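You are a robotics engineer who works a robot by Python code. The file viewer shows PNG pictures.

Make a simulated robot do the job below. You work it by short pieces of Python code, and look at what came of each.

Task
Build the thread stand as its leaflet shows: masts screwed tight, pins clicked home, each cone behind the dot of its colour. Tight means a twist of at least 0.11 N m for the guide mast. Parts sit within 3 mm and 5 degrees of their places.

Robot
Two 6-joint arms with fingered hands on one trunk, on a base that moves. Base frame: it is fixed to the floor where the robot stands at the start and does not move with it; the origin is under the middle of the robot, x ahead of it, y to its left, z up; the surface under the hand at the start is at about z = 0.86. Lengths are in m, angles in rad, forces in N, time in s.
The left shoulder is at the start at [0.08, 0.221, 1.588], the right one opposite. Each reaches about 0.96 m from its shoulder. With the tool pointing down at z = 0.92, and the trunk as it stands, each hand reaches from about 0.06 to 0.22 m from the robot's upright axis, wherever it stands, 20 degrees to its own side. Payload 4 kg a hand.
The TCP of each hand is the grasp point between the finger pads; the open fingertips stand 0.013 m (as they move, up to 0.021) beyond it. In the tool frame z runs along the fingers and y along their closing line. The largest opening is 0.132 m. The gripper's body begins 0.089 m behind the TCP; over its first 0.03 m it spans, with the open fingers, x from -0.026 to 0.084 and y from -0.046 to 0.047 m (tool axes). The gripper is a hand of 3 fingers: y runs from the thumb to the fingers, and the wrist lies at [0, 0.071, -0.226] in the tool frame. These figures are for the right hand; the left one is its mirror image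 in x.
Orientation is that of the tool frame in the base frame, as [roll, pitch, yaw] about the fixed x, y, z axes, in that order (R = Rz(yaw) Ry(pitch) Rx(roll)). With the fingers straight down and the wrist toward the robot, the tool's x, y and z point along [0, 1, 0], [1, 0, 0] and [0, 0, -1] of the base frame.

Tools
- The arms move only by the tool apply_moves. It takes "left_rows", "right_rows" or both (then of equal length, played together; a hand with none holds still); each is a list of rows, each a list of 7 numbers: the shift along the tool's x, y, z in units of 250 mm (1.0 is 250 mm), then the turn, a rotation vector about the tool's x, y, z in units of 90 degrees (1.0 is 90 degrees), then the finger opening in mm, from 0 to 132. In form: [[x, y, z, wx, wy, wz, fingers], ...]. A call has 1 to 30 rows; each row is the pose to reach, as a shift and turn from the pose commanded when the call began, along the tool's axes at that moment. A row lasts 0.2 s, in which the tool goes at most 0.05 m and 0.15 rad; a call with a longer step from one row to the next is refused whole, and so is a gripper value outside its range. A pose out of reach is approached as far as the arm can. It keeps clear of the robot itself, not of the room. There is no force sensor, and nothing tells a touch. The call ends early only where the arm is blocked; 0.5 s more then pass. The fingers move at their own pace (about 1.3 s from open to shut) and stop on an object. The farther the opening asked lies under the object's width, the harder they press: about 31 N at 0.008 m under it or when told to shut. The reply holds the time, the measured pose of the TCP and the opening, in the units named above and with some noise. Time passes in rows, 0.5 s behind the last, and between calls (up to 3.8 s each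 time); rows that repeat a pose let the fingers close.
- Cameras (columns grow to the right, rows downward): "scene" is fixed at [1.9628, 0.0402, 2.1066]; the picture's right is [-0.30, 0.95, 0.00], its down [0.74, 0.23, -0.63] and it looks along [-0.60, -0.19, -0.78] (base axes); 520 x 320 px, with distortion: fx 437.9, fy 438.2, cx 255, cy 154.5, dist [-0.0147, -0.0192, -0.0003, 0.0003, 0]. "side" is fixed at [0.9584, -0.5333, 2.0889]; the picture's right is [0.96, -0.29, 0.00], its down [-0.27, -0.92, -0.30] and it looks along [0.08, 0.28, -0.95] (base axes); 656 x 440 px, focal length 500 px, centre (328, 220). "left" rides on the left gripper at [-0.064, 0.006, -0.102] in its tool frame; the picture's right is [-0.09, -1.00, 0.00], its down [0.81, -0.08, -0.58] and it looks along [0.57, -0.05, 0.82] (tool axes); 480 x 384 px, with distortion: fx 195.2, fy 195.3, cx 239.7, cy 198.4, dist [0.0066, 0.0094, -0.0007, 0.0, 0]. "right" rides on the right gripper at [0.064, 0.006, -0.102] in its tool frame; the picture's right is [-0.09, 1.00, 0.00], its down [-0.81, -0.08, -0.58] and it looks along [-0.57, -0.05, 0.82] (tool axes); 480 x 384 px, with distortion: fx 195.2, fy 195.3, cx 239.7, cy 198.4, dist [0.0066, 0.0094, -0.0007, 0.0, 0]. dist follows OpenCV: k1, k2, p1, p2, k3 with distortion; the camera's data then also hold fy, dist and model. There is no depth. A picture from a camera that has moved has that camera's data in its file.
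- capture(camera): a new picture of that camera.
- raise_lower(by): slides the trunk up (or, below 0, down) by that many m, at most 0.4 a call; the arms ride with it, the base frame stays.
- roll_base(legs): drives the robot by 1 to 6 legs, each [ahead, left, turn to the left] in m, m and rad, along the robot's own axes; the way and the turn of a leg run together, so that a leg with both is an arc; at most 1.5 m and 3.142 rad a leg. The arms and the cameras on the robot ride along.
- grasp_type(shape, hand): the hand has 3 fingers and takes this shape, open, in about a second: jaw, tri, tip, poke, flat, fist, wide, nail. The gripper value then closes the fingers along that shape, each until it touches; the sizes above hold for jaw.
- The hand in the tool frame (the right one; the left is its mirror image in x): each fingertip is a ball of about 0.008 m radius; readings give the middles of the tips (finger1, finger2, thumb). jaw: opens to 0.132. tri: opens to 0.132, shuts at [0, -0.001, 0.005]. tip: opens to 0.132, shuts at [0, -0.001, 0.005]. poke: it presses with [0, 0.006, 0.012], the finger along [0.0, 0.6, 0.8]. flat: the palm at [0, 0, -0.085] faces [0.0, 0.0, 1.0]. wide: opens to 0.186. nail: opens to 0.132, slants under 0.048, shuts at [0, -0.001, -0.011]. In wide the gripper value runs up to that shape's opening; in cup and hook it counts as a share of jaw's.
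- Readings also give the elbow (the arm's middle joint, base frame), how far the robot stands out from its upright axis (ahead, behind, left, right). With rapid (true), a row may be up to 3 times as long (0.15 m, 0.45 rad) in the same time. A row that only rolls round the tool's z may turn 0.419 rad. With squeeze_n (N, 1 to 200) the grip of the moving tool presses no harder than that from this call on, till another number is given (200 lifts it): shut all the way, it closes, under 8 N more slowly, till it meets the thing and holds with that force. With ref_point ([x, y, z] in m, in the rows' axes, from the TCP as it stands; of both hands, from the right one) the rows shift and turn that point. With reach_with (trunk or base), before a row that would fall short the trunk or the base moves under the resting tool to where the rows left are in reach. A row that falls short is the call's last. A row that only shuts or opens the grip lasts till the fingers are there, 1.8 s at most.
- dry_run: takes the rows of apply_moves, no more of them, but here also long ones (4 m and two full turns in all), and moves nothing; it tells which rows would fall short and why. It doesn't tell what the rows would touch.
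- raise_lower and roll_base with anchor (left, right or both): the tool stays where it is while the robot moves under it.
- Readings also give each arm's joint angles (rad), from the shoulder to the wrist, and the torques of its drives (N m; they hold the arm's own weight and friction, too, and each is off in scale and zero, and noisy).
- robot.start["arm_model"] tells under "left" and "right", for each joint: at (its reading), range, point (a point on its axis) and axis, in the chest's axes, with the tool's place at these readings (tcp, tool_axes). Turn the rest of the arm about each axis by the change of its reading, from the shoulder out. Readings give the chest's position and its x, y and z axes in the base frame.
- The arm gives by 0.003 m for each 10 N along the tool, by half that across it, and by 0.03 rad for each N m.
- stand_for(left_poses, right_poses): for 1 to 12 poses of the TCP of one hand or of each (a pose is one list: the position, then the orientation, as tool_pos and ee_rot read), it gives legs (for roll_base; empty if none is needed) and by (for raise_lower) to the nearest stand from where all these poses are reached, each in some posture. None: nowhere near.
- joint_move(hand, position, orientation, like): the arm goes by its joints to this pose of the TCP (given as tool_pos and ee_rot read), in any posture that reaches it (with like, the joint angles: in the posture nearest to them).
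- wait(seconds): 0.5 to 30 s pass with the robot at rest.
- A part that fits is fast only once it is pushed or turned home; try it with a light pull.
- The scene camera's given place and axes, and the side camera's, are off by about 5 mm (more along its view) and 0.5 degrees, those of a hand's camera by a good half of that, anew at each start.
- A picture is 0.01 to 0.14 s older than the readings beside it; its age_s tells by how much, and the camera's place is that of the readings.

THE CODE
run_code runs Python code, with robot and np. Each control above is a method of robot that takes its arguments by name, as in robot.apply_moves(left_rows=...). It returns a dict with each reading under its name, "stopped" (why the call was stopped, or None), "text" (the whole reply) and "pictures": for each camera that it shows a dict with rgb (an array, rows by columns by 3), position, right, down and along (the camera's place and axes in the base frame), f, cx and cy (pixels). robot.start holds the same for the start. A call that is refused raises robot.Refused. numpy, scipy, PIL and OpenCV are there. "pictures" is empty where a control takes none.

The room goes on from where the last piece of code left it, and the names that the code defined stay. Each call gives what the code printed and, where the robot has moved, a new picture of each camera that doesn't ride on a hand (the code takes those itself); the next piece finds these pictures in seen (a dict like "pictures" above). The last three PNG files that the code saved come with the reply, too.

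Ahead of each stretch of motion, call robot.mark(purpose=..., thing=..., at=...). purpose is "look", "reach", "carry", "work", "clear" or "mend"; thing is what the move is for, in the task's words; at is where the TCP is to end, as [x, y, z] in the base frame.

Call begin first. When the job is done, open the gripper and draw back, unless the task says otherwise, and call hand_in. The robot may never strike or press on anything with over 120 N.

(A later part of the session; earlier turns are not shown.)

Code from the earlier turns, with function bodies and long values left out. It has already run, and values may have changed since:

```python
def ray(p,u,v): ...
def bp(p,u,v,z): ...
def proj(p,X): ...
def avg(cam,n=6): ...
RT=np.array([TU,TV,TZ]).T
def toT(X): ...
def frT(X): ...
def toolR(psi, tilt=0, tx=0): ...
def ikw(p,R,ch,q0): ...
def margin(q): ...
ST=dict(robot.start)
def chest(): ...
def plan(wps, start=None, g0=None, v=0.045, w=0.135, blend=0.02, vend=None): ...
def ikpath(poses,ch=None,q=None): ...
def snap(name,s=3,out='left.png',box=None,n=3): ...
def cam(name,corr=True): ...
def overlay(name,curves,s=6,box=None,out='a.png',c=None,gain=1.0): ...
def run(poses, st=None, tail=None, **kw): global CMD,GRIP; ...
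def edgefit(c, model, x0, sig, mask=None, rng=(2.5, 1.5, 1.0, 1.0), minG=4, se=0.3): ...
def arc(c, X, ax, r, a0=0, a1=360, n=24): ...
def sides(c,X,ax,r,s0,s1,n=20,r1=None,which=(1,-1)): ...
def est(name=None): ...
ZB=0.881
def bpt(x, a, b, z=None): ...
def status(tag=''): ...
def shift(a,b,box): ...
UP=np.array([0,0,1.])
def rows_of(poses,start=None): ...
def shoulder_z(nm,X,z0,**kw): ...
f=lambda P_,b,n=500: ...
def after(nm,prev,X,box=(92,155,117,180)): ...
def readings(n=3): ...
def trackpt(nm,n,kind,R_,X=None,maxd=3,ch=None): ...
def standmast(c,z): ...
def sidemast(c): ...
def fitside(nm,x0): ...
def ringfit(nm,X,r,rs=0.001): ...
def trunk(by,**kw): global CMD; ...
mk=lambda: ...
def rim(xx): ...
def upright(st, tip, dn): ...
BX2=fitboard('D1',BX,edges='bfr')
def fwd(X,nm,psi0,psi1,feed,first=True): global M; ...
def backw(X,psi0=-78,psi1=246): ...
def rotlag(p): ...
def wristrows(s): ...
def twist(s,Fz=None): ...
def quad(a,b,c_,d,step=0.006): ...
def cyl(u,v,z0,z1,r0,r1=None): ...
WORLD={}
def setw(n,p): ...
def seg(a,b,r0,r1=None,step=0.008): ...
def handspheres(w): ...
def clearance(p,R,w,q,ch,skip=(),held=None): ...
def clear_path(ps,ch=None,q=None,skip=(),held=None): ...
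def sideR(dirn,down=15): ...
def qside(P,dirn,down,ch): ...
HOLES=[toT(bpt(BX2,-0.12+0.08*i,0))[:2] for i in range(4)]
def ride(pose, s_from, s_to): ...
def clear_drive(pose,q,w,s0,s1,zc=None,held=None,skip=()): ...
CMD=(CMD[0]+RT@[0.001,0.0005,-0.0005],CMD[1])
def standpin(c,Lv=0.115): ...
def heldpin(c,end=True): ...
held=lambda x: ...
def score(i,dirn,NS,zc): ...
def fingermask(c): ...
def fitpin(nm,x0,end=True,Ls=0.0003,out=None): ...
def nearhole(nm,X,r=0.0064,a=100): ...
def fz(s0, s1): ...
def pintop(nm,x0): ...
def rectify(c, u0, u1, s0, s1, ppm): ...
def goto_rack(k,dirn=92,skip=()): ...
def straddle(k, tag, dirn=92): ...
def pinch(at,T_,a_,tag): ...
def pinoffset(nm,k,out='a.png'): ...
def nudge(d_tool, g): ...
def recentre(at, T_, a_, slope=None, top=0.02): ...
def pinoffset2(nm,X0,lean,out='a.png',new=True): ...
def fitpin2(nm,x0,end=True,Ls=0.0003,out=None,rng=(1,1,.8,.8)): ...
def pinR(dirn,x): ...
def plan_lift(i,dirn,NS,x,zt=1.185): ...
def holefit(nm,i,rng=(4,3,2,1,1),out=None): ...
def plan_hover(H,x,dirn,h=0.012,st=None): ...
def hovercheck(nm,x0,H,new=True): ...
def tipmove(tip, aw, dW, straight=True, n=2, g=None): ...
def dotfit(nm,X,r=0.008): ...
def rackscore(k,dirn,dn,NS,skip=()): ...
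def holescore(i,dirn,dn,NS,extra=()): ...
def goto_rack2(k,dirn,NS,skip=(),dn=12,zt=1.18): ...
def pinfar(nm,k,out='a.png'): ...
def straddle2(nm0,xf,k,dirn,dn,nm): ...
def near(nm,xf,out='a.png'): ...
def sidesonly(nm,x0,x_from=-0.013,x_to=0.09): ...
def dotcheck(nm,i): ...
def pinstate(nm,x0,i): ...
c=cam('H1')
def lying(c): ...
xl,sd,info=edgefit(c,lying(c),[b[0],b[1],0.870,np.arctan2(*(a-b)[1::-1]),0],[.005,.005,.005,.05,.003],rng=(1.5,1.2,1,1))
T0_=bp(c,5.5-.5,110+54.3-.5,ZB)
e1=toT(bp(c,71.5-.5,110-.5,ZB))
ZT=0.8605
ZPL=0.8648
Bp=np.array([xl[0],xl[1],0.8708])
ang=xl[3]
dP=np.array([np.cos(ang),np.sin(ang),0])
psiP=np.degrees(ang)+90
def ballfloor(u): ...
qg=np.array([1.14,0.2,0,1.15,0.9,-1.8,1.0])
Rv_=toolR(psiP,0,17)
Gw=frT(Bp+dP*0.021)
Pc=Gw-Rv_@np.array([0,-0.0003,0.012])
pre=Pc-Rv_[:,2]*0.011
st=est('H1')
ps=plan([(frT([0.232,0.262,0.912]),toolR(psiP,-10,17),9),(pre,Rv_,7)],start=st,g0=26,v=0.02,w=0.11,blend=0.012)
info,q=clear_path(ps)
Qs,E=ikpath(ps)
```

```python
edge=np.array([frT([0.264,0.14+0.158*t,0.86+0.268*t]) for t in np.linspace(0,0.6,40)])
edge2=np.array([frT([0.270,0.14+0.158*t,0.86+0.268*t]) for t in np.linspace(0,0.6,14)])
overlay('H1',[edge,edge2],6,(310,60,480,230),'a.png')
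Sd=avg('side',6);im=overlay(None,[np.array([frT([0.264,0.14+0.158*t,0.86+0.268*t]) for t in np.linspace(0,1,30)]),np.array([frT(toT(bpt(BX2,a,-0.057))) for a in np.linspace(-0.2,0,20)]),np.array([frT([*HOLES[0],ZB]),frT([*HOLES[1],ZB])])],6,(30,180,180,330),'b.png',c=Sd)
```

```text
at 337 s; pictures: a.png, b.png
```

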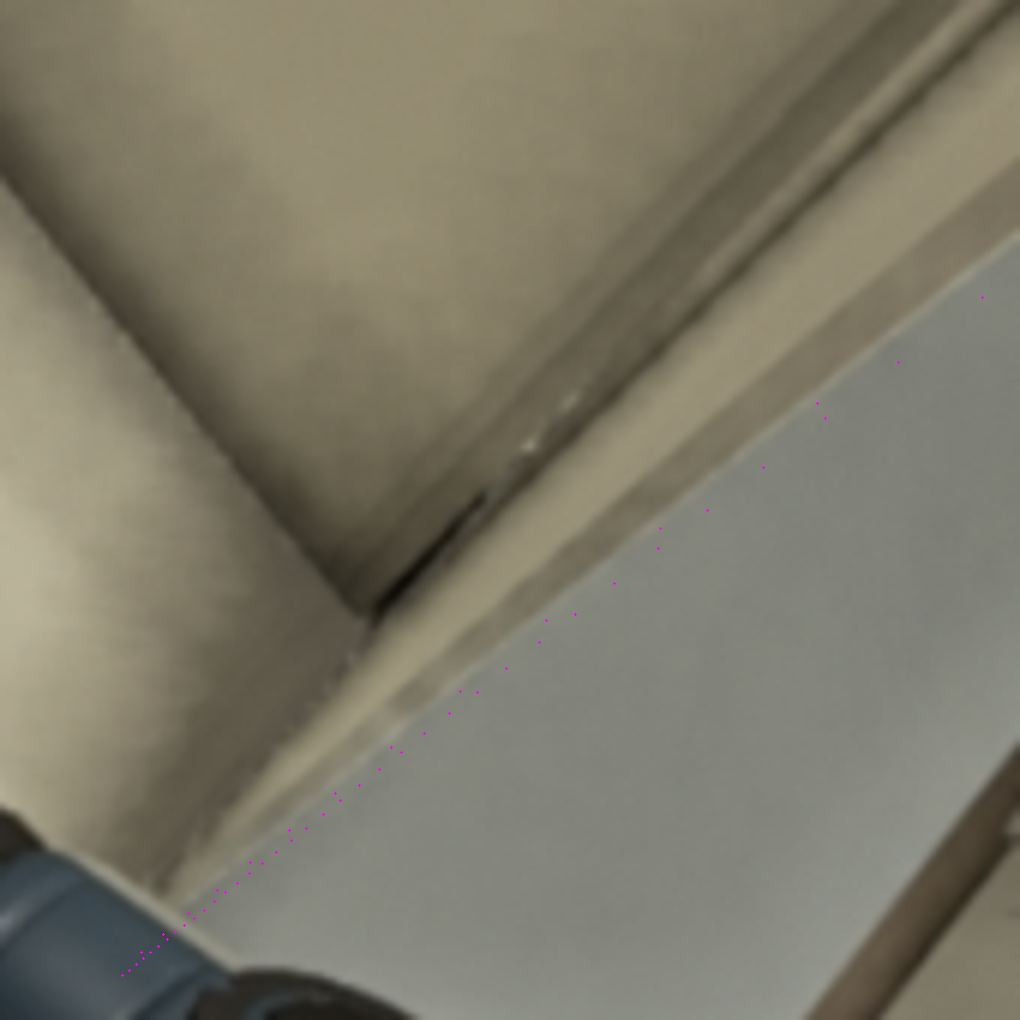

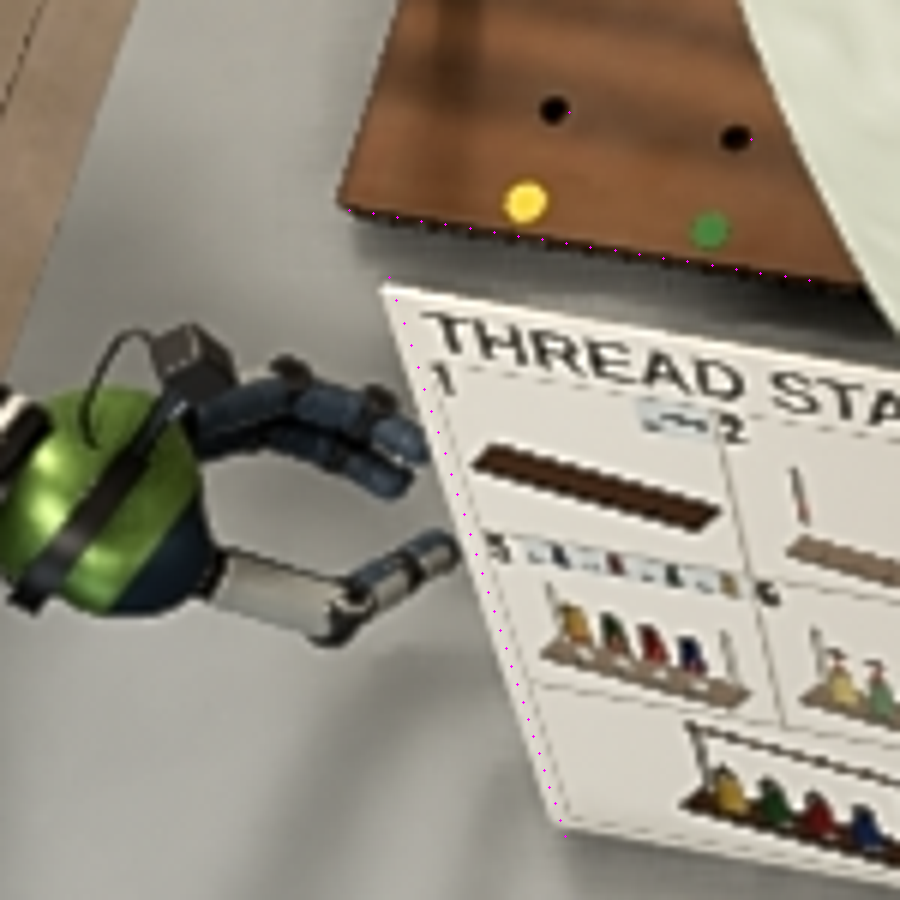

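```python
Lf=WORLD['leaflet'].data
ee=np.array([[0.265+du,0.14+0.158*t+0.86*th,0.86+0.268*t-0.5*th] for t in np.linspace(0,1,150) for th in (0,0.003,0.007) for du in (0,0.004,0.01,0.02)])
setw('leaflet',np.vstack([Lf,ee]))
Rv_=toolR(psiP,0,19);Gw=frT(Bp+dP*0.022)
Pc=Gw-Rv_@np.array([0,-0.0003,0.012]);pre=Pc-Rv_[:,2]*0.010
ps=plan([(frT([0.230,0.263,0.908]),toolR(psiP,-10,19),9),(pre,Rv_,7)],start=st,g0=26,v=0.02,w=0.11,blend=0.012)
info,q=clear_path(ps);print(info,q,[clearance(p,R,g,q,chest())[0] for p,R,g in ps],clearance(Pc,Rv_,7,q,chest()))
assert info['clear'][0]>0.004 and info['margin']>0.06
robot.mark(purpose='mend',thing='pin',at=[float(v) for v in Pc])
run(ps,st);status();snap('H2',s=3,out='left.png');c=cam('H2')
print('pin in tool',(Gw-c['t'])@c['R'],(dP@RT.T)@c['R'])
```

```text
{'n': 7, 'err': 0.0, 'margin': 0.06, 'q4': 1.12, 'clear': (0.0046, 'leaflet'), 'at': 6} [ 1.1454  0.2715  0.      1.1225  0.9137 -1.8891  1.1443] [0.035, 0.0311, 0.0269, 0.0262, 0.0226, 0.0076, 0.0046] (0.0063, 'leaflet')
Traceback (most recent call last):
  File "code166", line 8, in <module>
    assert info['clear'][0]>0.004 and info['margin']>0.06
           ^^^^^^^^^^^^^^^^^^^^^^^^^^^^^^^^^^^^^^^^^^^^^^
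AssertionError
at 337 s; pictures: none, as the robot has not moved
```

```python
robot.mark(purpose='mend',thing='pin',at=[float(v) for v in Pc])
run(ps,st);status();snap('H2',s=3,out='left.png');c=cam('H2')
print('pin in tool',(Gw-c['t'])@c['R'],(dP@RT.T)@c['R'])
overlay('H2',[a for a,_ in lying(c)(xl)],6,(190,60,310,240),'a.png');None
```

```text
psi 136.8 TCP [0.2653 0.2604 0.8947] lag mm [-0.1 -0.6  3.2] rot lag [ 0.0006  0.0036 -0.0017] tau [5.94, 0.4, 0.0, -0.13] w 0.0054 tips [[-11.2, 11.4, 5.4], [12.1, 11.9, 5.3], [0.0, -12.9, 4.9]]
pin in tool [-0.0008  0.0011  0.0238] [-1.      0.0002 -0.0028]
at 339 s; pictures: scene, side, left.png, a.png
```

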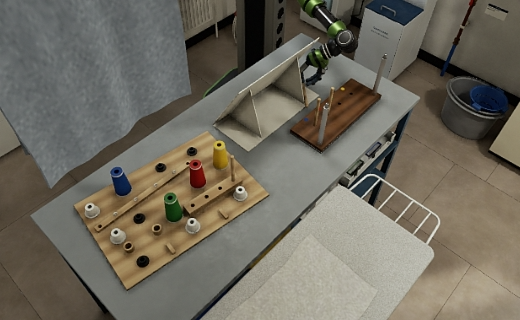

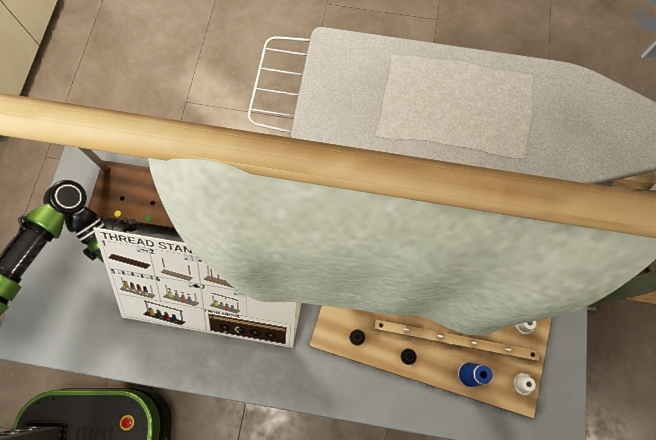

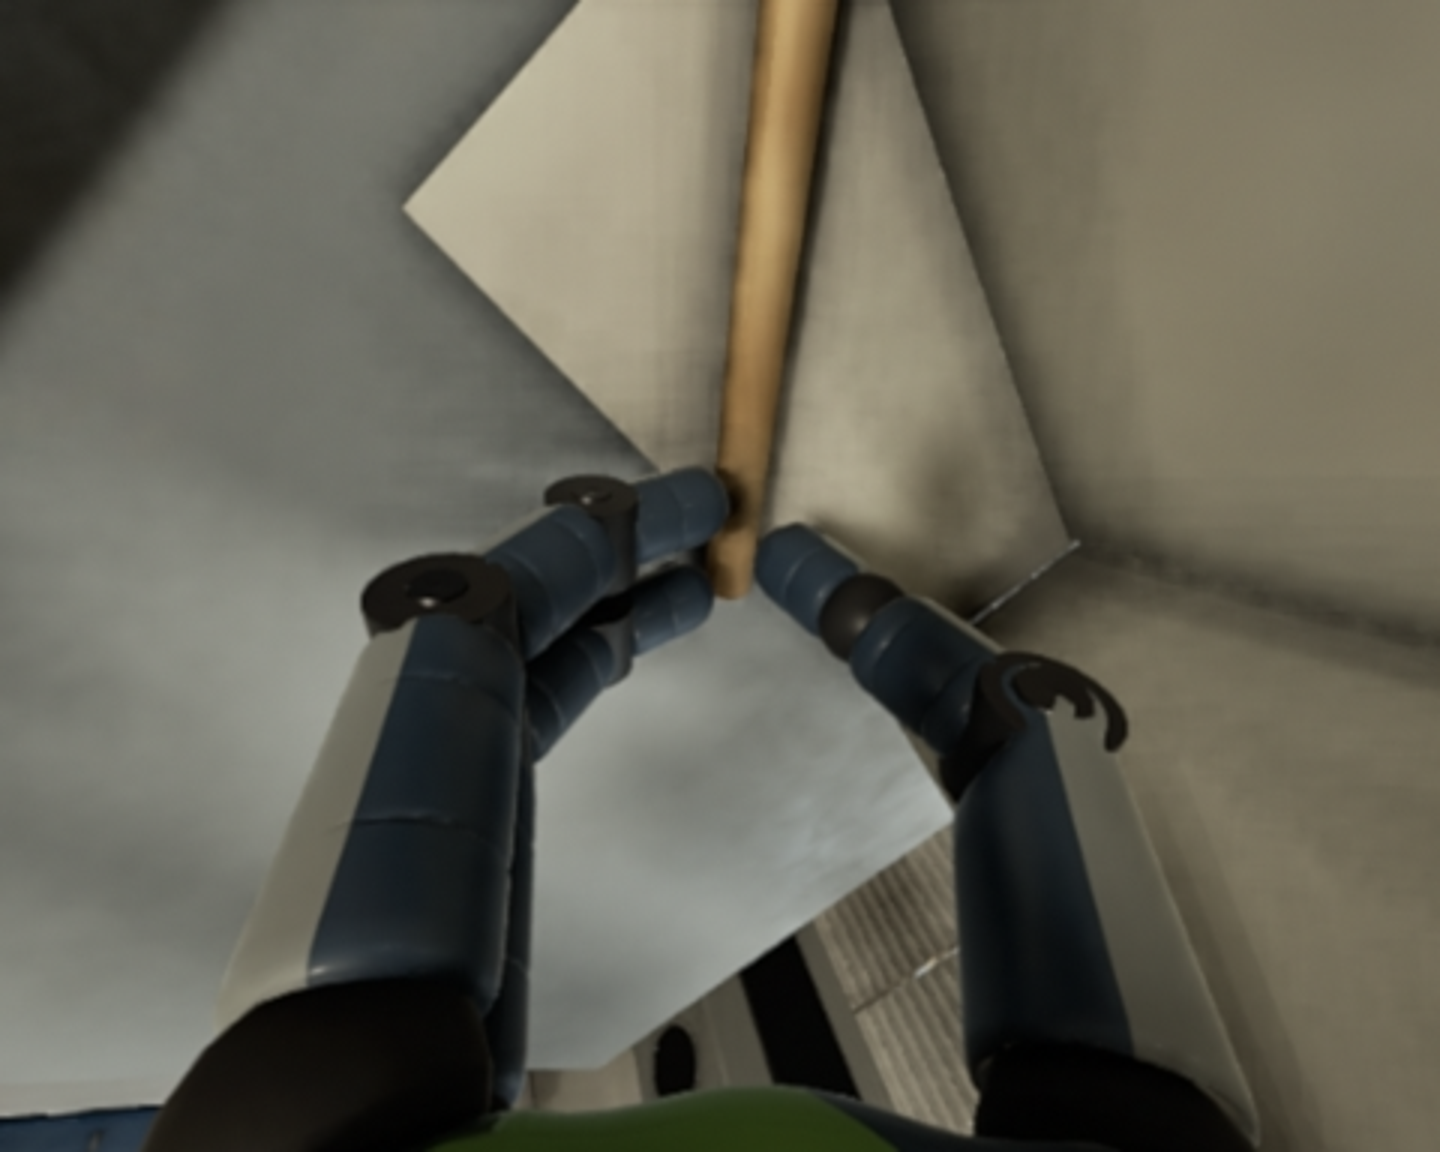

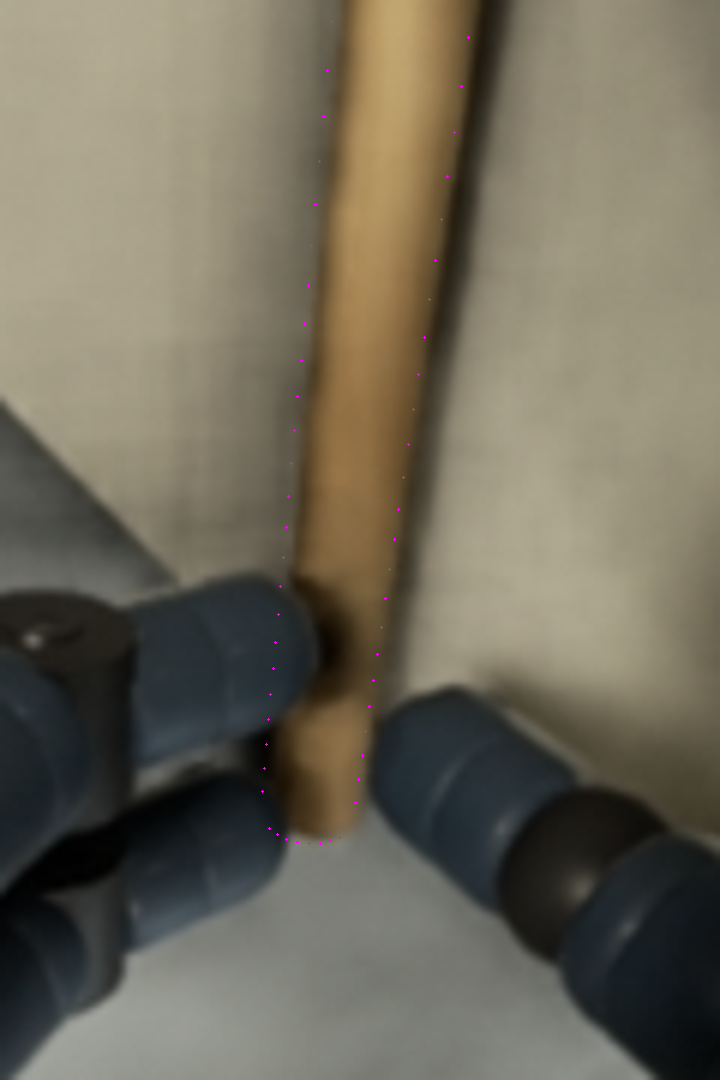

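```python
def tri2(obs):
    A_=np.zeros((3,3));b_=np.zeros(3)
    for nm,u_,v_ in obs:
        c=cam(nm);r=ray(c,u_,v_);r/=np.linalg.norm(r);M_=np.eye(3)-np.outer(r,r);A_+=M_;b_+=M_@c['position']
    X_=np.linalg.solve(A_,b_);return toT(X_),[np.round(proj(cam(nm),X_)-[u_,v_],2) for nm,u_,v_ in obs]
print('plate corner',tri2([('H1',195+60/6-.5,497/6-.5),('H2',402/3-.5,208/3-.5)]))
print('gusset front',tri2([('H1',310+368/6-.5,60+618/6-.5),('H2',1075/3-.5,545/3-.5)]))
c=cam('H2')
def m2(x):
    ax=np.array([np.cos(x[3]),np.sin(x[3]),0])@RT.T;B=frT(x[:3]);return sides(c,B,ax,0.006,0.045,0.10,30)+[arc(c,B+ax*0.0005,ax,0.0056,-60,60,8)]
x2,sd,info=edgefit(c,m2,[Bp[0]+0.0007,Bp[1]-0.0007,0.8705,ang],[.002,.002,.0007,.01],rng=(1.5,1.2,1,1));print(x2,sd,info)
G2=frT(x2[:3]+0.022*np.array([np.cos(x2[3]),np.sin(x2[3]),0]));print((G2-c['t'])@c['R'])
```

```text
plate corner (array([0.2652, 0.3375, 0.8644]), [array([0.36, 0.14]), array([-0.84, -0.3 ])])
gusset front (array([0.3459, 0.1539, 0.8672]), [array([ 0.08, -0.03]), array([-0.1, -0. ])])
[0.2562 0.2388 0.8696 0.815 ] [0.0002 0.0004 0.0004 0.0016] (63, 68, 0.25)
[-0.0003  0.0004  0.0254]
at 339 s; pictures: none, as the robot has not moved
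```

```python
FREE=dict(ST)
d=np.array([0,0.0009,0.0135])
run([(CMD[0]+CMD[1]@(d*[1,1,0.55]),CMD[1],7),(CMD[0]+CMD[1]@d,CMD[1],7)],CMD);status();snap('H3',out=None);c=cam('H3')
print('Fz %.1f'%fz(FREE,ST),(G2-c['t'])@c['R'],ST['left_joint torques'],FREE['left_joint torques'])
overlay('H3',[],6,(190,100,310,240),'a.png');None
```

```text
psi 136.8 TCP [0.2674 0.2581 0.8799] lag mm [-0.5 -0.5  1.5] rot lag [-0.0008  0.0021 -0.0017] tau [5.19, 0.08, 0.19, -0.19] w 0.007 tips [[-11.5, 12.6, 4.8], [12.1, 11.9, 5.3], [-0.1, -13.2, 4.1]]
Fz 2.7 [-0.0011 -0.0006  0.0107] [1.92, 14.29, -0.61, 5.19, 0.08, 0.19, -0.19] [2.34, 15.13, -0.09, 5.94, 0.4, 0.0, -0.13]
at 340 s; pictures: scene, side, a.png
```

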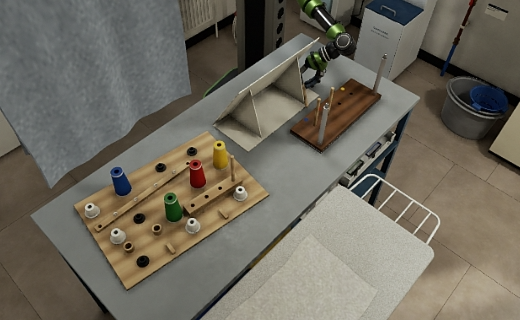

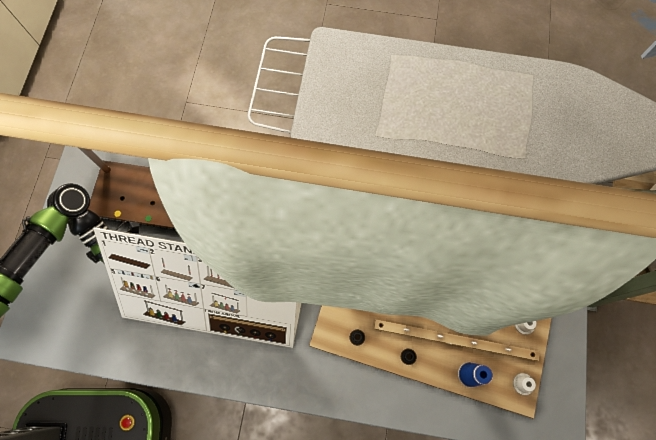

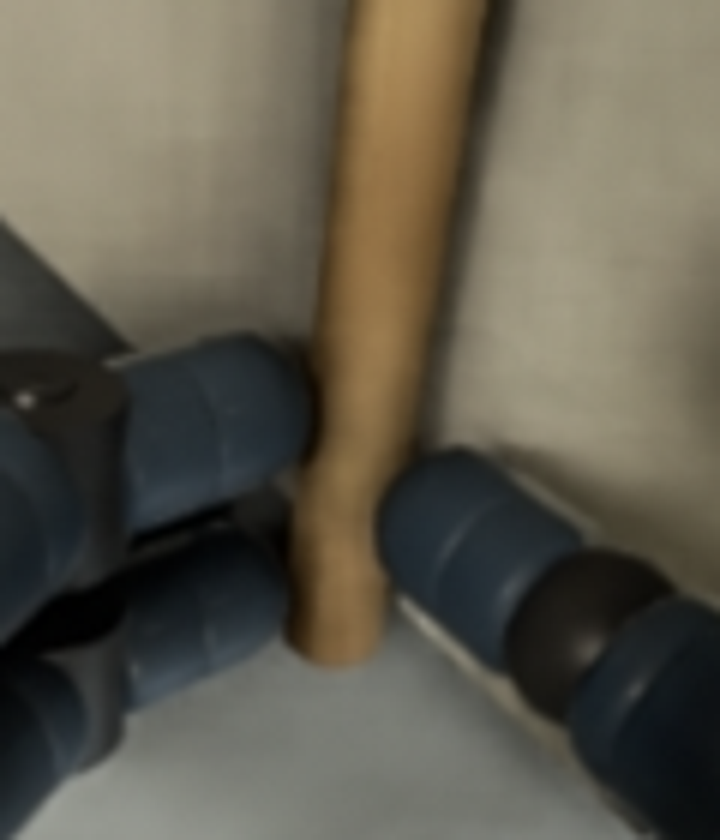

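```python
ref=np.array([0,-0.0005,0.0107]);C0_=CMD[0]+CMD[1]@ref;dW=RT@dP
def vpose(dist,dz,tx,side=(0,0),psi=None,g=7):
    R=toolR(psiP if psi is None else psi,0,tx);return (C0_-dW*dist+dz*UP+RT@np.array([*side,0])-R@ref,R,g)
ps=[vpose(0.005,0,19),vpose(0.013,-0.001,18.5),vpose(0.023,-0.002,17),vpose(0.033,-0.0028,15),vpose(0.040,-0.003,14)]
info,q=clear_path(ps);print(info,[clearance(p,R,g,q,chest())[0] for p,R,g in ps])
robot.mark(purpose='mend',thing='pin',at=[float(v) for v in ps[-1][0]])
run(ps,CMD);status();snap('H4',s=2,out='left.png');print('Fz %.1f'%fz(FREE,ST))
overlay('H4',[],6,(190,100,310,240),'a.png');None
```

```text
{'n': 5, 'err': 0.0, 'margin': 0.13, 'q4': 1.09, 'clear': (-0.0001, 'leaflet'), 'at': 3} [0.0062, 0.0041, 0.0015, -0.0001, 0.0009]
 psi 136.9 TCP [0.2413 0.2268 0.877 ] lag mm [ 0.1 -2.   1.2] rot lag [-0.0024  0.0019 -0.0007] tau [6.36, 0.24, 0.09, -0.03] w 0.0064 tips [[-11.5, 12.6, 4.8], [12.1, 11.9, 5.3], [-0.1, -13.2, 4.1]]
Fz 1.4
at 341 s; pictures: scene, side, left.png, a.png
```

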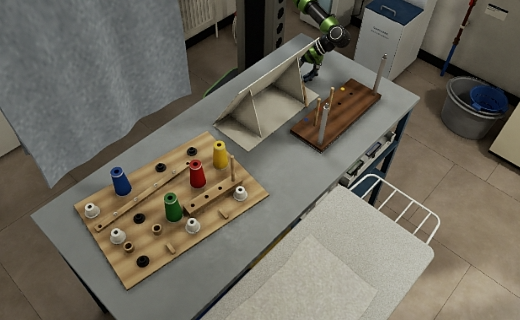

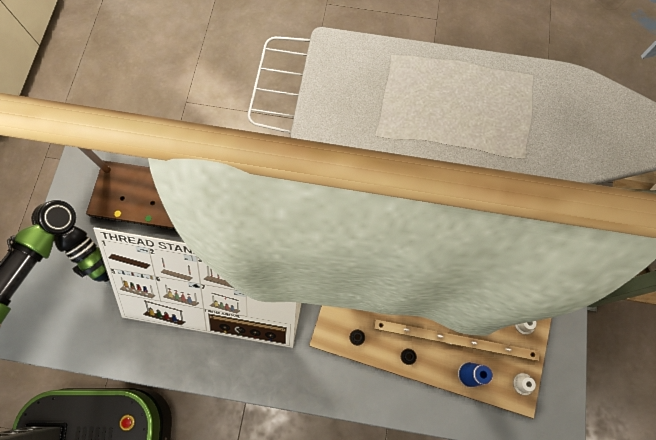

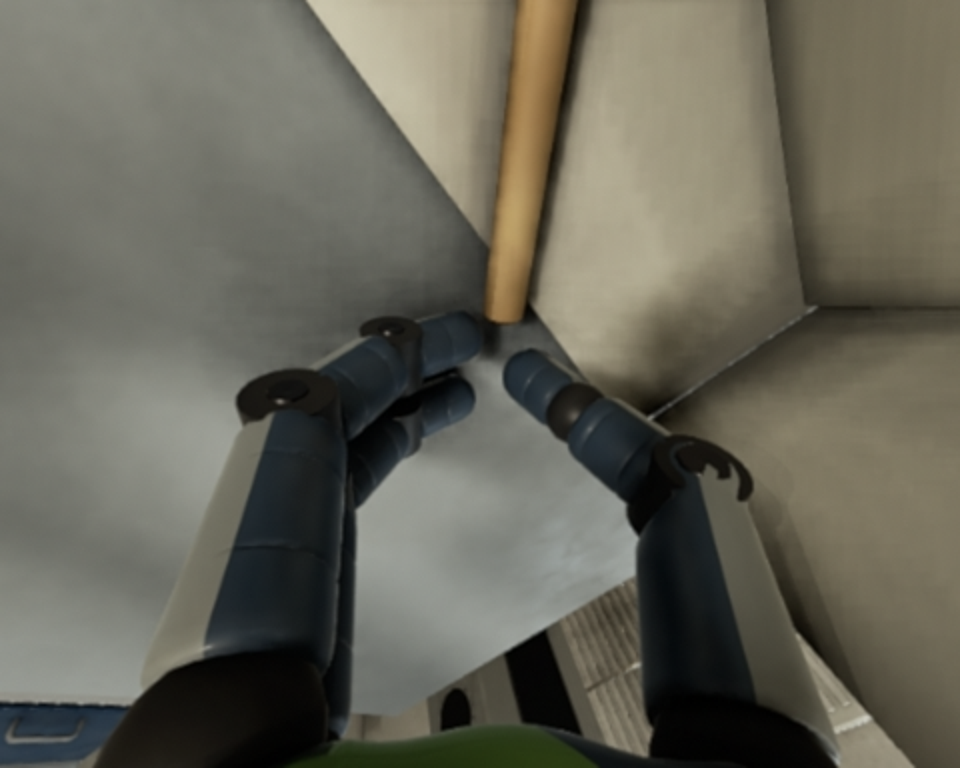

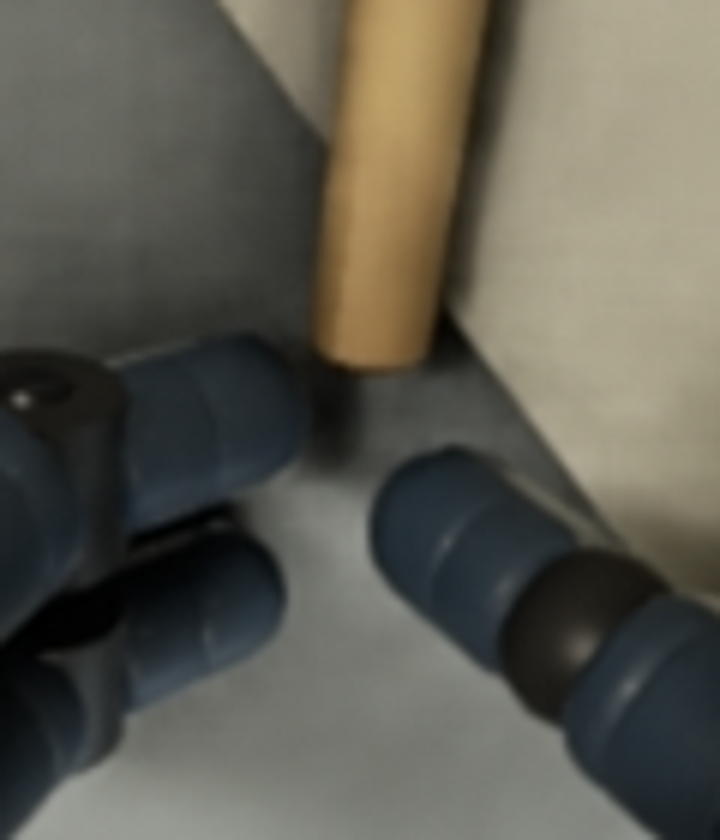

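```python
c=cam('H4')
print('gusset front',toT(bp(c,816/2-.5,306/2-.5,0.8672)),'before (0.3459,0.1539)')
print('plate edge',toT(bp(c,190+222/6-.5,100+0/6-.5,0.8645)),toT(bp(c,305/2-.5,0,0.8645)),toT(bp(c,190+448/6-.5,100+310/6-.5,0.8645)))
c2=cam('H2');print('before',toT(bp(c2,190+0/6-.5,60+400/6-.5,0.8645)),toT(bp(c2,190+175/6-.5,60+580/6-.5,0.8645)))
def m2(x):
    ax=np.array([np.cos(x[3]),np.sin(x[3]),0])@RT.T;B=frT(x[:3]);return sides(c,B,ax,0.006,0.004,0.07,40)+[arc(c,B+ax*0.0005,ax,0.0056,-60,60,8)]
x3,sd,info=edgefit(c,m2,[*x2[:2],0.8705,x2[3]],[.003,.003,.0007,.02],rng=(3,2,1.2,1,1));print(x3,sd,info,x2)
overlay('H4',[a for a,_ in m2(x3)],5,(200,0,330,190),'a.png')
S2=avg('side',6);print(shift(Sd,S2,(200,270,290,340)))
print((frT(x3[:3])-c['t'])@c['R'])
```

```text
gusset front [0.3481 0.1534 0.8672] before (0.3459,0.1539)
plate edge [0.2656 0.2702 0.8645] [0.2652 0.3135 0.8645] [0.2652 0.2325 0.8645]
before [0.2652 0.3015 0.8645] [0.2649 0.2744 0.8645]
[0.2566 0.2378 0.8692 0.8159] [0.0001 0.0002 0.0003 0.0013] (73, 88, 0.23) [0.2562 0.2388 0.8696 0.815 ]
[-0. -0.]
[-0.0181 -0.0014  0.0088]
at 341 s; pictures: a.png
```

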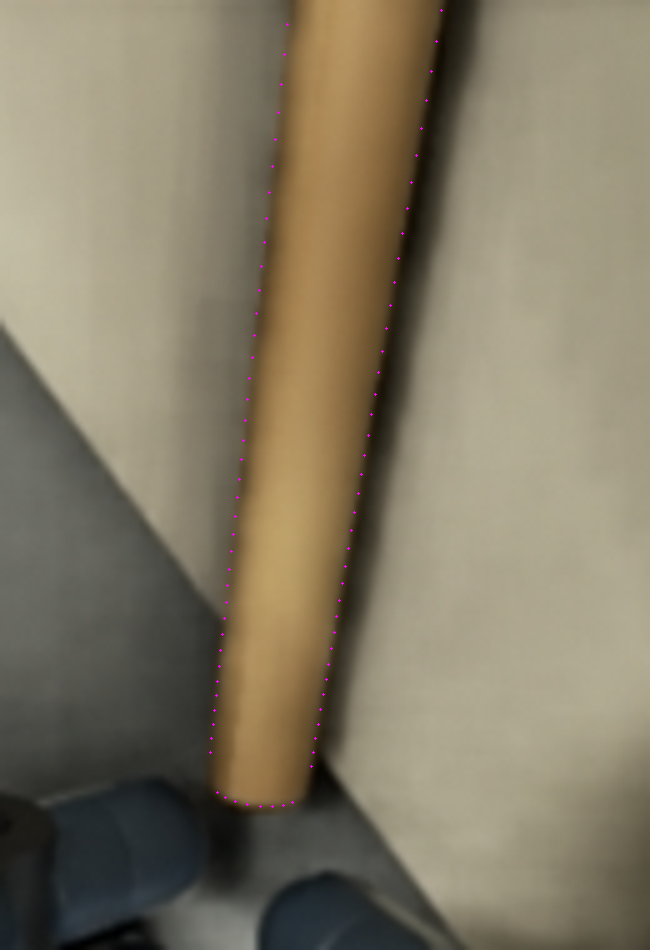

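```python
Bp=np.array([x3[0],x3[1],0.870]);ang=x3[3];dP=np.array([np.cos(ang),np.sin(ang),0]);psiP=np.degrees(ang)+90;ZPL=0.8645
def hclear(P,R,w):
    hs=handspheres(w);T=toT(P+hs[:,:3]@R.T);d=WORLD['leaflet'].query(T)[0]-hs[:,3];i=d.argmin();return round(d[i],4),hs[i].round(3)
for s in (0.017,0.02):
  for tilt in (-6,-9):
    for tx in (17,19,21):
        R=toolR(psiP,tilt,tx);Rt=RT.T@R;G=Bp+dP*s
        for h in np.arange(0,0.008,0.0001):
            P=G-Rt@np.array([0,-0.0005,0.0047+h]);ok=True
            for t in ([-0.012,0.0115,0.005],[0.012,0.0115,0.005],[0,-0.012,0.004]):
                X_=P+Rt@np.array(t);ok&=X_[2]>=ballfloor(X_[0])-0.0007
            if ok: break
        print(s,tilt,tx,'offset %.1f'%(h*1000),hclear(frT(P),R,17))
print(hclear(*ps[3][:2],7))
```

```text
0.017 -6 17 offset 4.6 (np.float64(-0.0017), array([ 0.   , -0.022, -0.125,  0.028]))
0.017 -6 19 offset 5.1 (np.float64(0.0029), array([ 0.   , -0.022, -0.125,  0.028]))
0.017 -6 21 offset 5.5 (np.float64(0.0076), array([ 0.   , -0.022, -0.112,  0.028]))
0.017 -9 17 offset 3.9 (np.float64(-0.0003), array([ 0.   , -0.022, -0.112,  0.028]))
0.017 -9 19 offset 4.4 (np.float64(0.0038), array([ 0.   , -0.022, -0.112,  0.028]))
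0.017 -9 21 offset 4.9 (np.float64(0.0081), array([ 0.   , -0.022, -0.112,  0.028]))
0.02 -6 17 offset 4.6 (np.float64(-0.0019), array([ 0.   , -0.022, -0.125,  0.028]))
0.02 -6 19 offset 5.1 (np.float64(0.0027), array([ 0.   , -0.022, -0.125,  0.028]))
0.02 -6 21 offset 5.5 (np.float64(0.0074), array([ 0.   , -0.022, -0.125,  0.028]))
0.02 -9 17 offset 3.9 (np.float64(-0.0008), array([ 0.   , -0.022, -0.125,  0.028]))
0.02 -9 19 offset 4.4 (np.float64(0.0037), array([ 0.   , -0.022, -0.112,  0.028]))
0.02 -9 21 offset 4.9 (np.float64(0.0079), array([ 0.   , -0.022, -0.112,  0.028]))
(np.float64(-0.0001), array([ 0.   , -0.022, -0.112,  0.028]))
at 341 s; pictures: none, as the robot has not moved
```

```python
Rg=toolR(psiP,-9,18.5);Gw=frT(Bp+dP*0.019);Pg=Gw-Rg@np.array([0,-0.0005,0.0047+0.0042]);dW=RT@dP
st=est('H4')
ps=[(st[0]+0.004*UP+0.003*dW+RT@[-0.001,0.001,0],toolR(psiP,-4,17),16),(Pg-0.022*dW+0.003*UP,Rg,17),(Pg-0.008*dW+0.003*UP,Rg,17),(Pg+0.003*UP,Rg,17)]
cl=[hclear(p,R,g)[0] for p,R,g in ps];print(cl,clear_path(ps)[0]);assert min(cl)>0.001
robot.mark(purpose='mend',thing='pin',at=[float(v) for v in Pg])
run(ps,st);status();snap('H5',out=None);c=cam('H5')
def fitB(nm,x0,s0=0.04,s1=0.1,zs=0.0007):
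    c=cam(nm)
    def m2(x):
        ax=np.array([np.cos(x[3]),np.sin(x[3]),0])@RT.T;B=frT(x[:3]);return sides(c,B,ax,0.006,s0,s1,40)+[arc(c,B+ax*0.0005,ax,0.0056,-60,60,8)]
    x,sd,info=edgefit(c,m2,x0,[.003,.003,zs,.03],fingermask(c),rng=(3,2,1.2,1,1));T=(frT(x[:3])-c['t'])@c['R'];a=(np.array([np.cos(x[3]),np.sin(x[3]),0])@RT.T)@c['R']
    print(x,info,'end in tool',T,'axis',a,'at x=0',T-a*T[0]/a[0]);overlay(nm,[a for a,_ in m2(x)],5,(190,60,320,240),'a.png');return x
x4=fitB('H5',[*x3[:2],0.870,x3[3]]);print('Fz %.1f'%fz(FREE,ST),toT(Pg))
```

```text
[np.float64(0.0056), np.float64(0.0064), np.float64(0.003), np.float64(0.0016)] {'n': 4, 'err': 0.0, 'margin': 0.12, 'q4': 1.22, 'clear': (0.0016, 'leaflet'), 'at': 3}
 psi 133.6 TCP [0.2663 0.2534 0.8814] lag mm [-0.   0.4  0.2] rot lag [-0.0041  0.0002 -0.0031] tau [5.85, 0.43, 0.03, -0.13] w 0.0152 tips [[-11.9, 15.6, 5.6], [12.4, 16.7, 4.7], [0.4, -17.4, 4.7]]
[0.2561 0.2366 0.8685 0.8098] (63, 88, 0.59) end in tool [ 0.0202 -0.0005  0.0102] axis [-0.9882  0.0443  0.1467] at x=0 [0.     0.0004 0.0132]
Fz 0.1 [0.2663 0.253  0.8782]
at 343 s; pictures: scene, side, a.png
```

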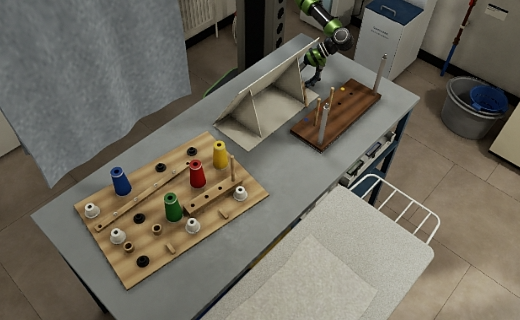

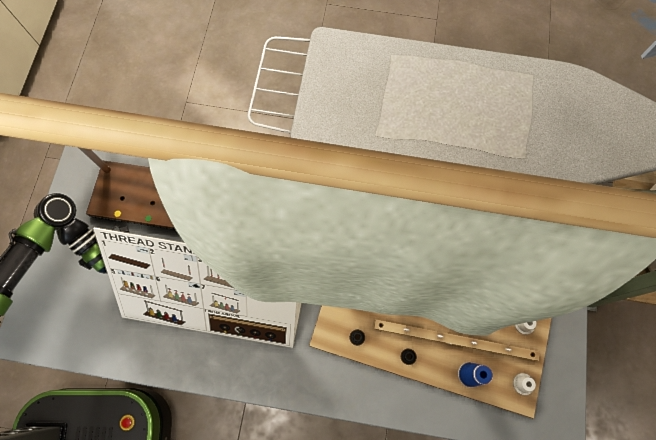

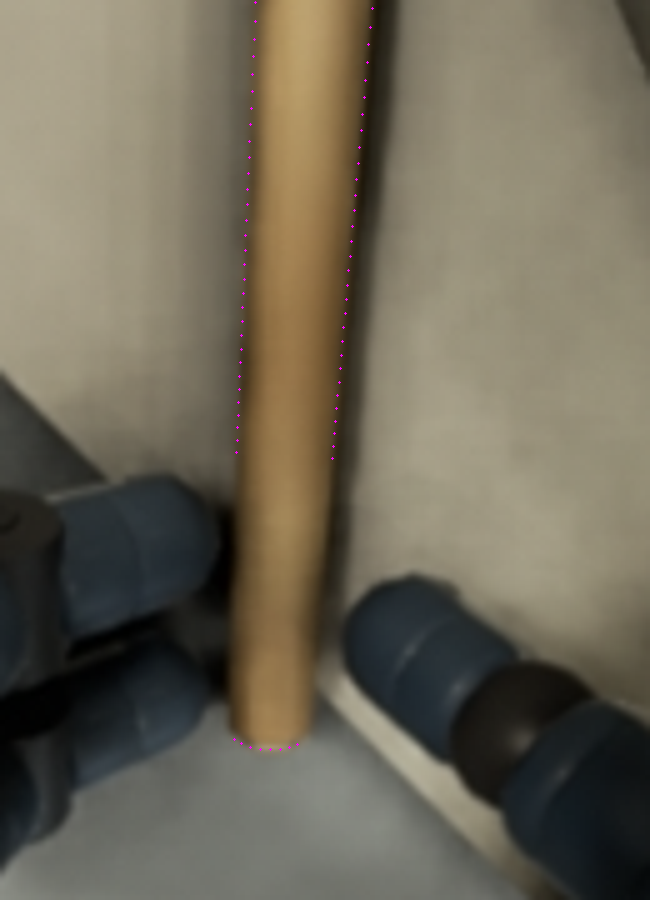

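```python
FREE=dict(ST);P0=CMD[0].copy()
run([(P0-0.0036*UP,CMD[1],17)],CMD,tail=6.6);status();snap('H6',out=None);print('Fz %.1f'%fz(FREE,ST))
x4=fitB('H6',[*x3[:2],0.870,x3[3]],zs=0.0015)
```

```text
psi 133.6 TCP [0.2663 0.2541 0.8789] lag mm [-0.1  1.2  1.3] rot lag [-0.0013  0.0002 -0.0028] tau [5.18, 0.06, 0.05, -0.05] w 0.0079 tips [[-11.7, 12.1, 5.4], [12.6, 11.7, 5.3], [0.2, -12.6, 3.6]]
Fz 2.8
[0.2586 0.2443 0.8815 0.8375] (79, 88, 0.24) end in tool [ 0.0111 -0.0027 -0.0043] axis [-0.9877  0.07    0.1397] at x=0 [ 0.     -0.0019 -0.0027]
at 343 s; pictures: scene, side, a.png
```

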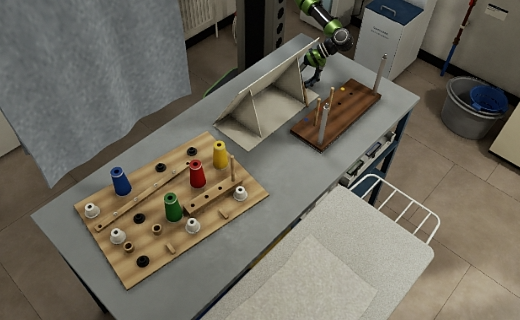

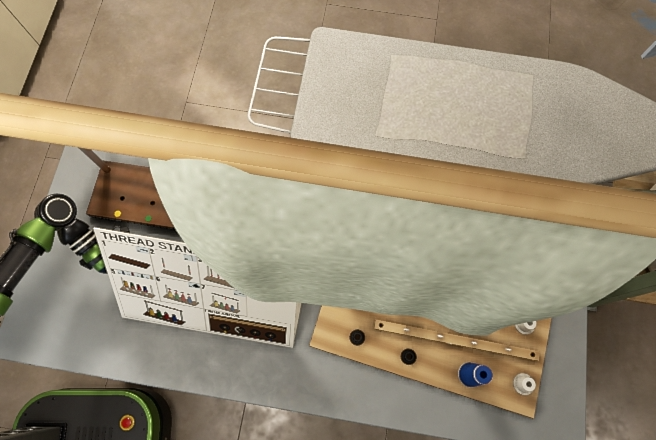

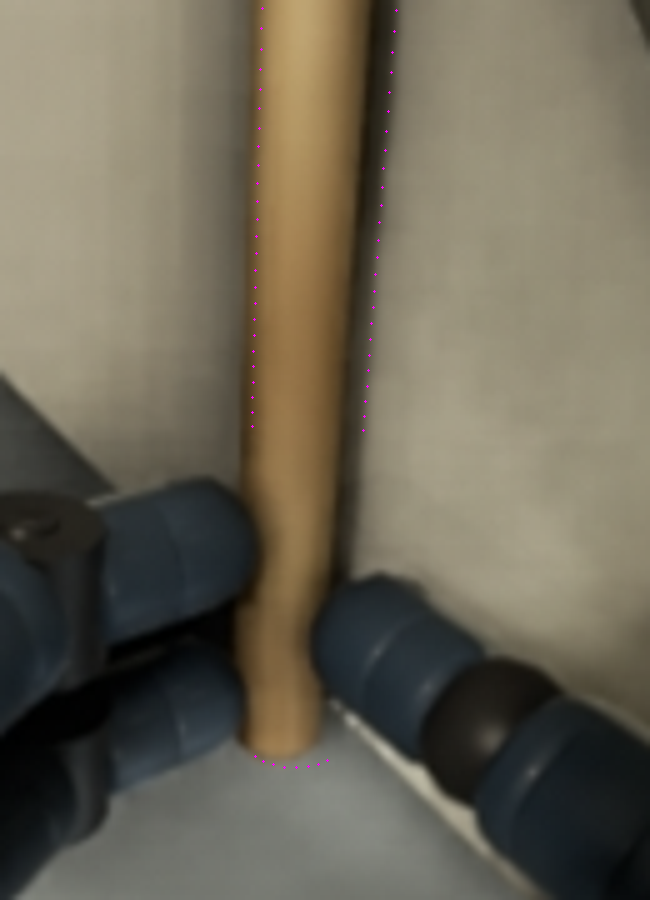

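```python
nW=RT@np.array([np.cos(ang+np.pi/2),np.sin(ang+np.pi/2),0]);c=cam('H6');off=CMD[0]-c['t'];off[2]*=0.5
def lp(lat,tilt,tx,zt,g):
    R=toolR(psiP,tilt,tx);return (Gw+nW*lat-dW*0.001*lat/0.03-R@np.array([0,-0.0005,zt])+off,R,g)
ps=[lp(0.005,-9,18.5,0.0091,6.6),lp(0.012,-7,17,0.0088,6.6),lp(0.020,-4,14,0.008,13),lp(0.028,-1,11,0.007,13),lp(0.033,0,9,0.0062,13)]
cl=[hclear(p,R,g)[0] for p,R,g in ps];print(cl,clear_path(ps)[0]);assert min(cl)>0.001
for p,R,g in ps: print(toT(p),[round(toT(p+R@np.array([x_,s_*(0.0085+g/2000),0.005]))[2],4) for x_,s_ in ((-0.012,1),(0.012,1),(0,-1))])
robot.mark(purpose='mend',thing='pin',at=[float(v) for v in ps[-1][0]])
run(ps,CMD);status();snap('H7',s=2,out='left.png');print('Fz %.1f'%fz(FREE,ST))
x4=fitB('H7',[*(Bp+toT(frT(Bp)+nW*0.033)-Bp)[:2],0.870,x3[3]])
```

```text
[np.float64(0.0067), np.float64(0.0091), np.float64(0.0092), np.float64(0.0106), np.float64(0.0115)] {'n': 5, 'err': 0.0, 'margin': 0.17, 'q4': 1.18, 'clear': (0.0067, 'leaflet'), 'at': 0}
[0.2631 0.2556 0.878 ] [np.float64(0.8715), np.float64(0.8677), np.float64(0.877)]
[0.2582 0.2602 0.8778] [np.float64(0.8711), np.float64(0.8682), np.float64(0.8765)]
[0.253  0.2654 0.8772] [np.float64(0.8696), np.float64(0.8679), np.float64(0.876)]
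[0.2477 0.2706 0.8764] [np.float64(0.8688), np.float64(0.8684), np.float64(0.8743)]
[0.2443 0.2738 0.8756] [np.float64(0.8684), np.float64(0.8684), np.float64(0.873)]
 psi 136.2 TCP [0.2455 0.2726 0.8812] lag mm [ 1.2 -1.1  5.6] rot lag [-0.0042 -0.0146 -0.0088] tau [3.86, -1.96, 1.65, -0.14] w 0.0164 tips [[-11.9, 13.9, 4.3], [11.8, 15.4, 5.3], [0.1, -20.3, 4.6]]
Fz 19.4
[0.2326 0.2604 0.8701 0.8123] (38, 88, 0.48) end in tool [0.0176 0.003  0.0104] axis [-1.      0.0042  0.0059] at x=0 [0.     0.0031 0.0105]
at 345 s; pictures: scene, side, left.png, a.png
```

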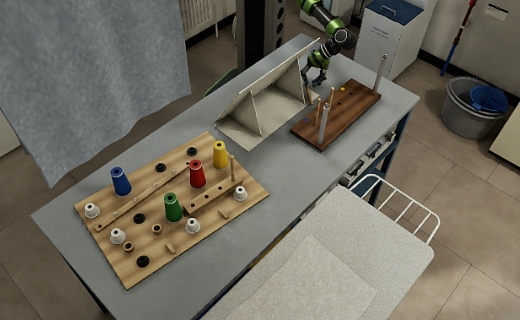

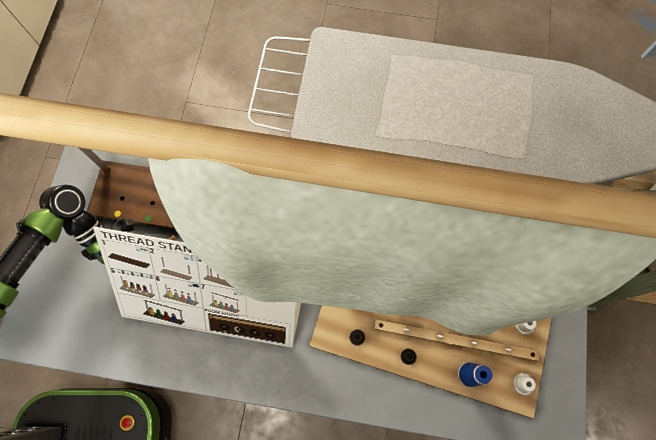

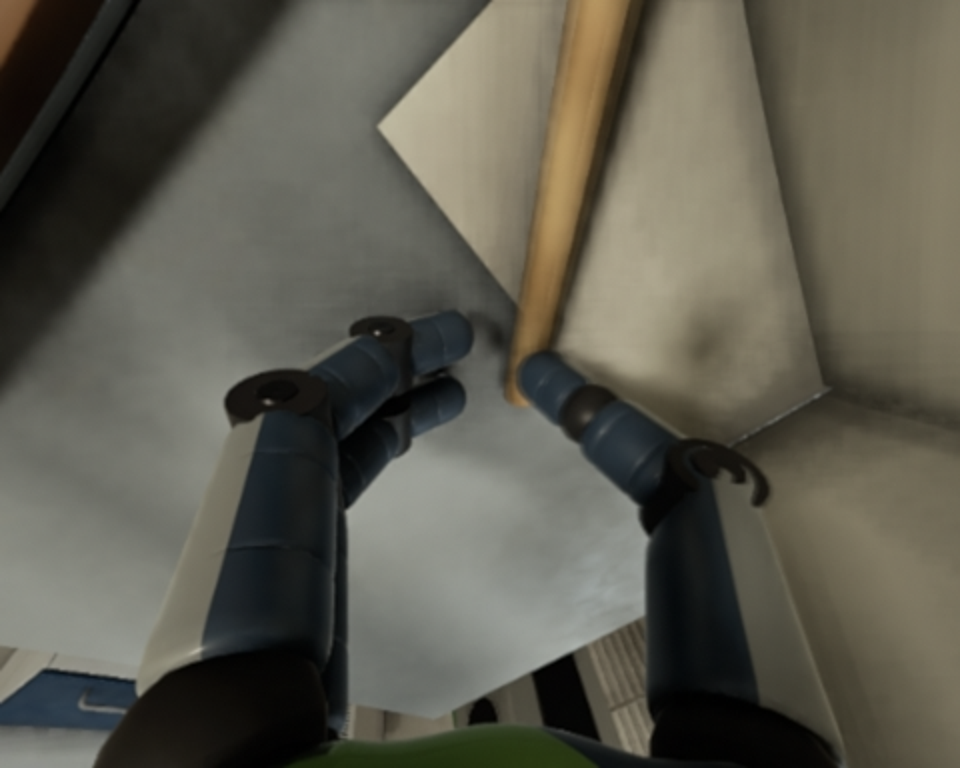

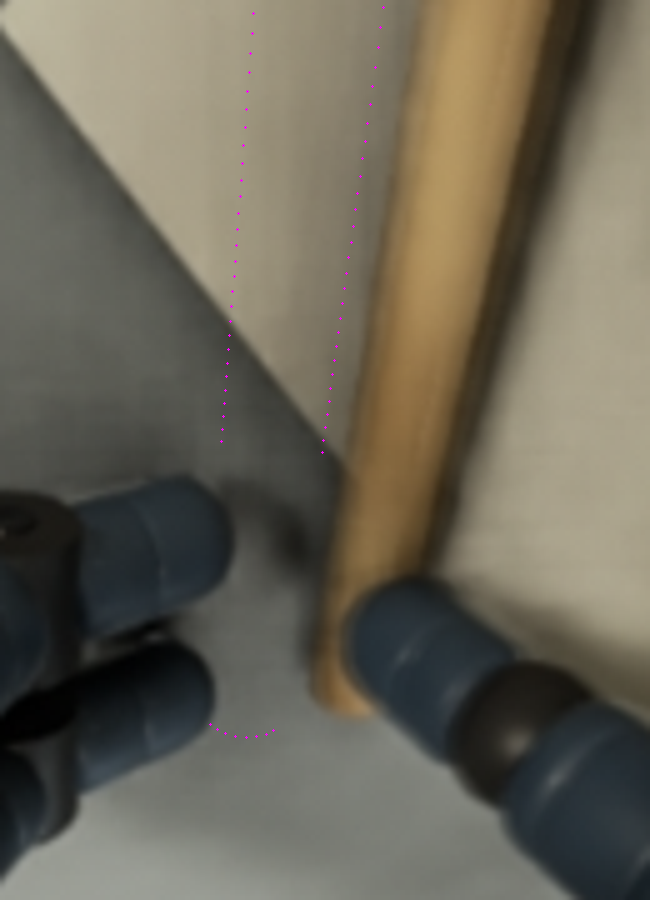

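```python
P0=CMD[0].copy()
robot.mark(purpose='mend',thing='pin',at=[float(v) for v in P0+0.014*UP])
run([(P0+0.008*UP,CMD[1],13),(P0+0.014*UP,CMD[1],13)],CMD);status();snap('H8',s=2,out='left.png');print('Fz %.1f'%fz(FREE,ST))
overlay('H8',[],5,(190,0,340,240),'a.png');None
```

```text
psi 136.5 TCP [0.2454 0.2736 0.8889] lag mm [ 1.1 -0.2 -0.7] rot lag [ 0.0026 -0.0031 -0.0037] tau [6.0, 0.24, -0.05, -0.07] w 0.0133 tips [[-11.9, 13.9, 4.3], [11.8, 15.4, 5.3], [0.0, -14.7, 3.8]]
Fz 1.1
at 347 s; pictures: scene, side, left.png, a.png
```

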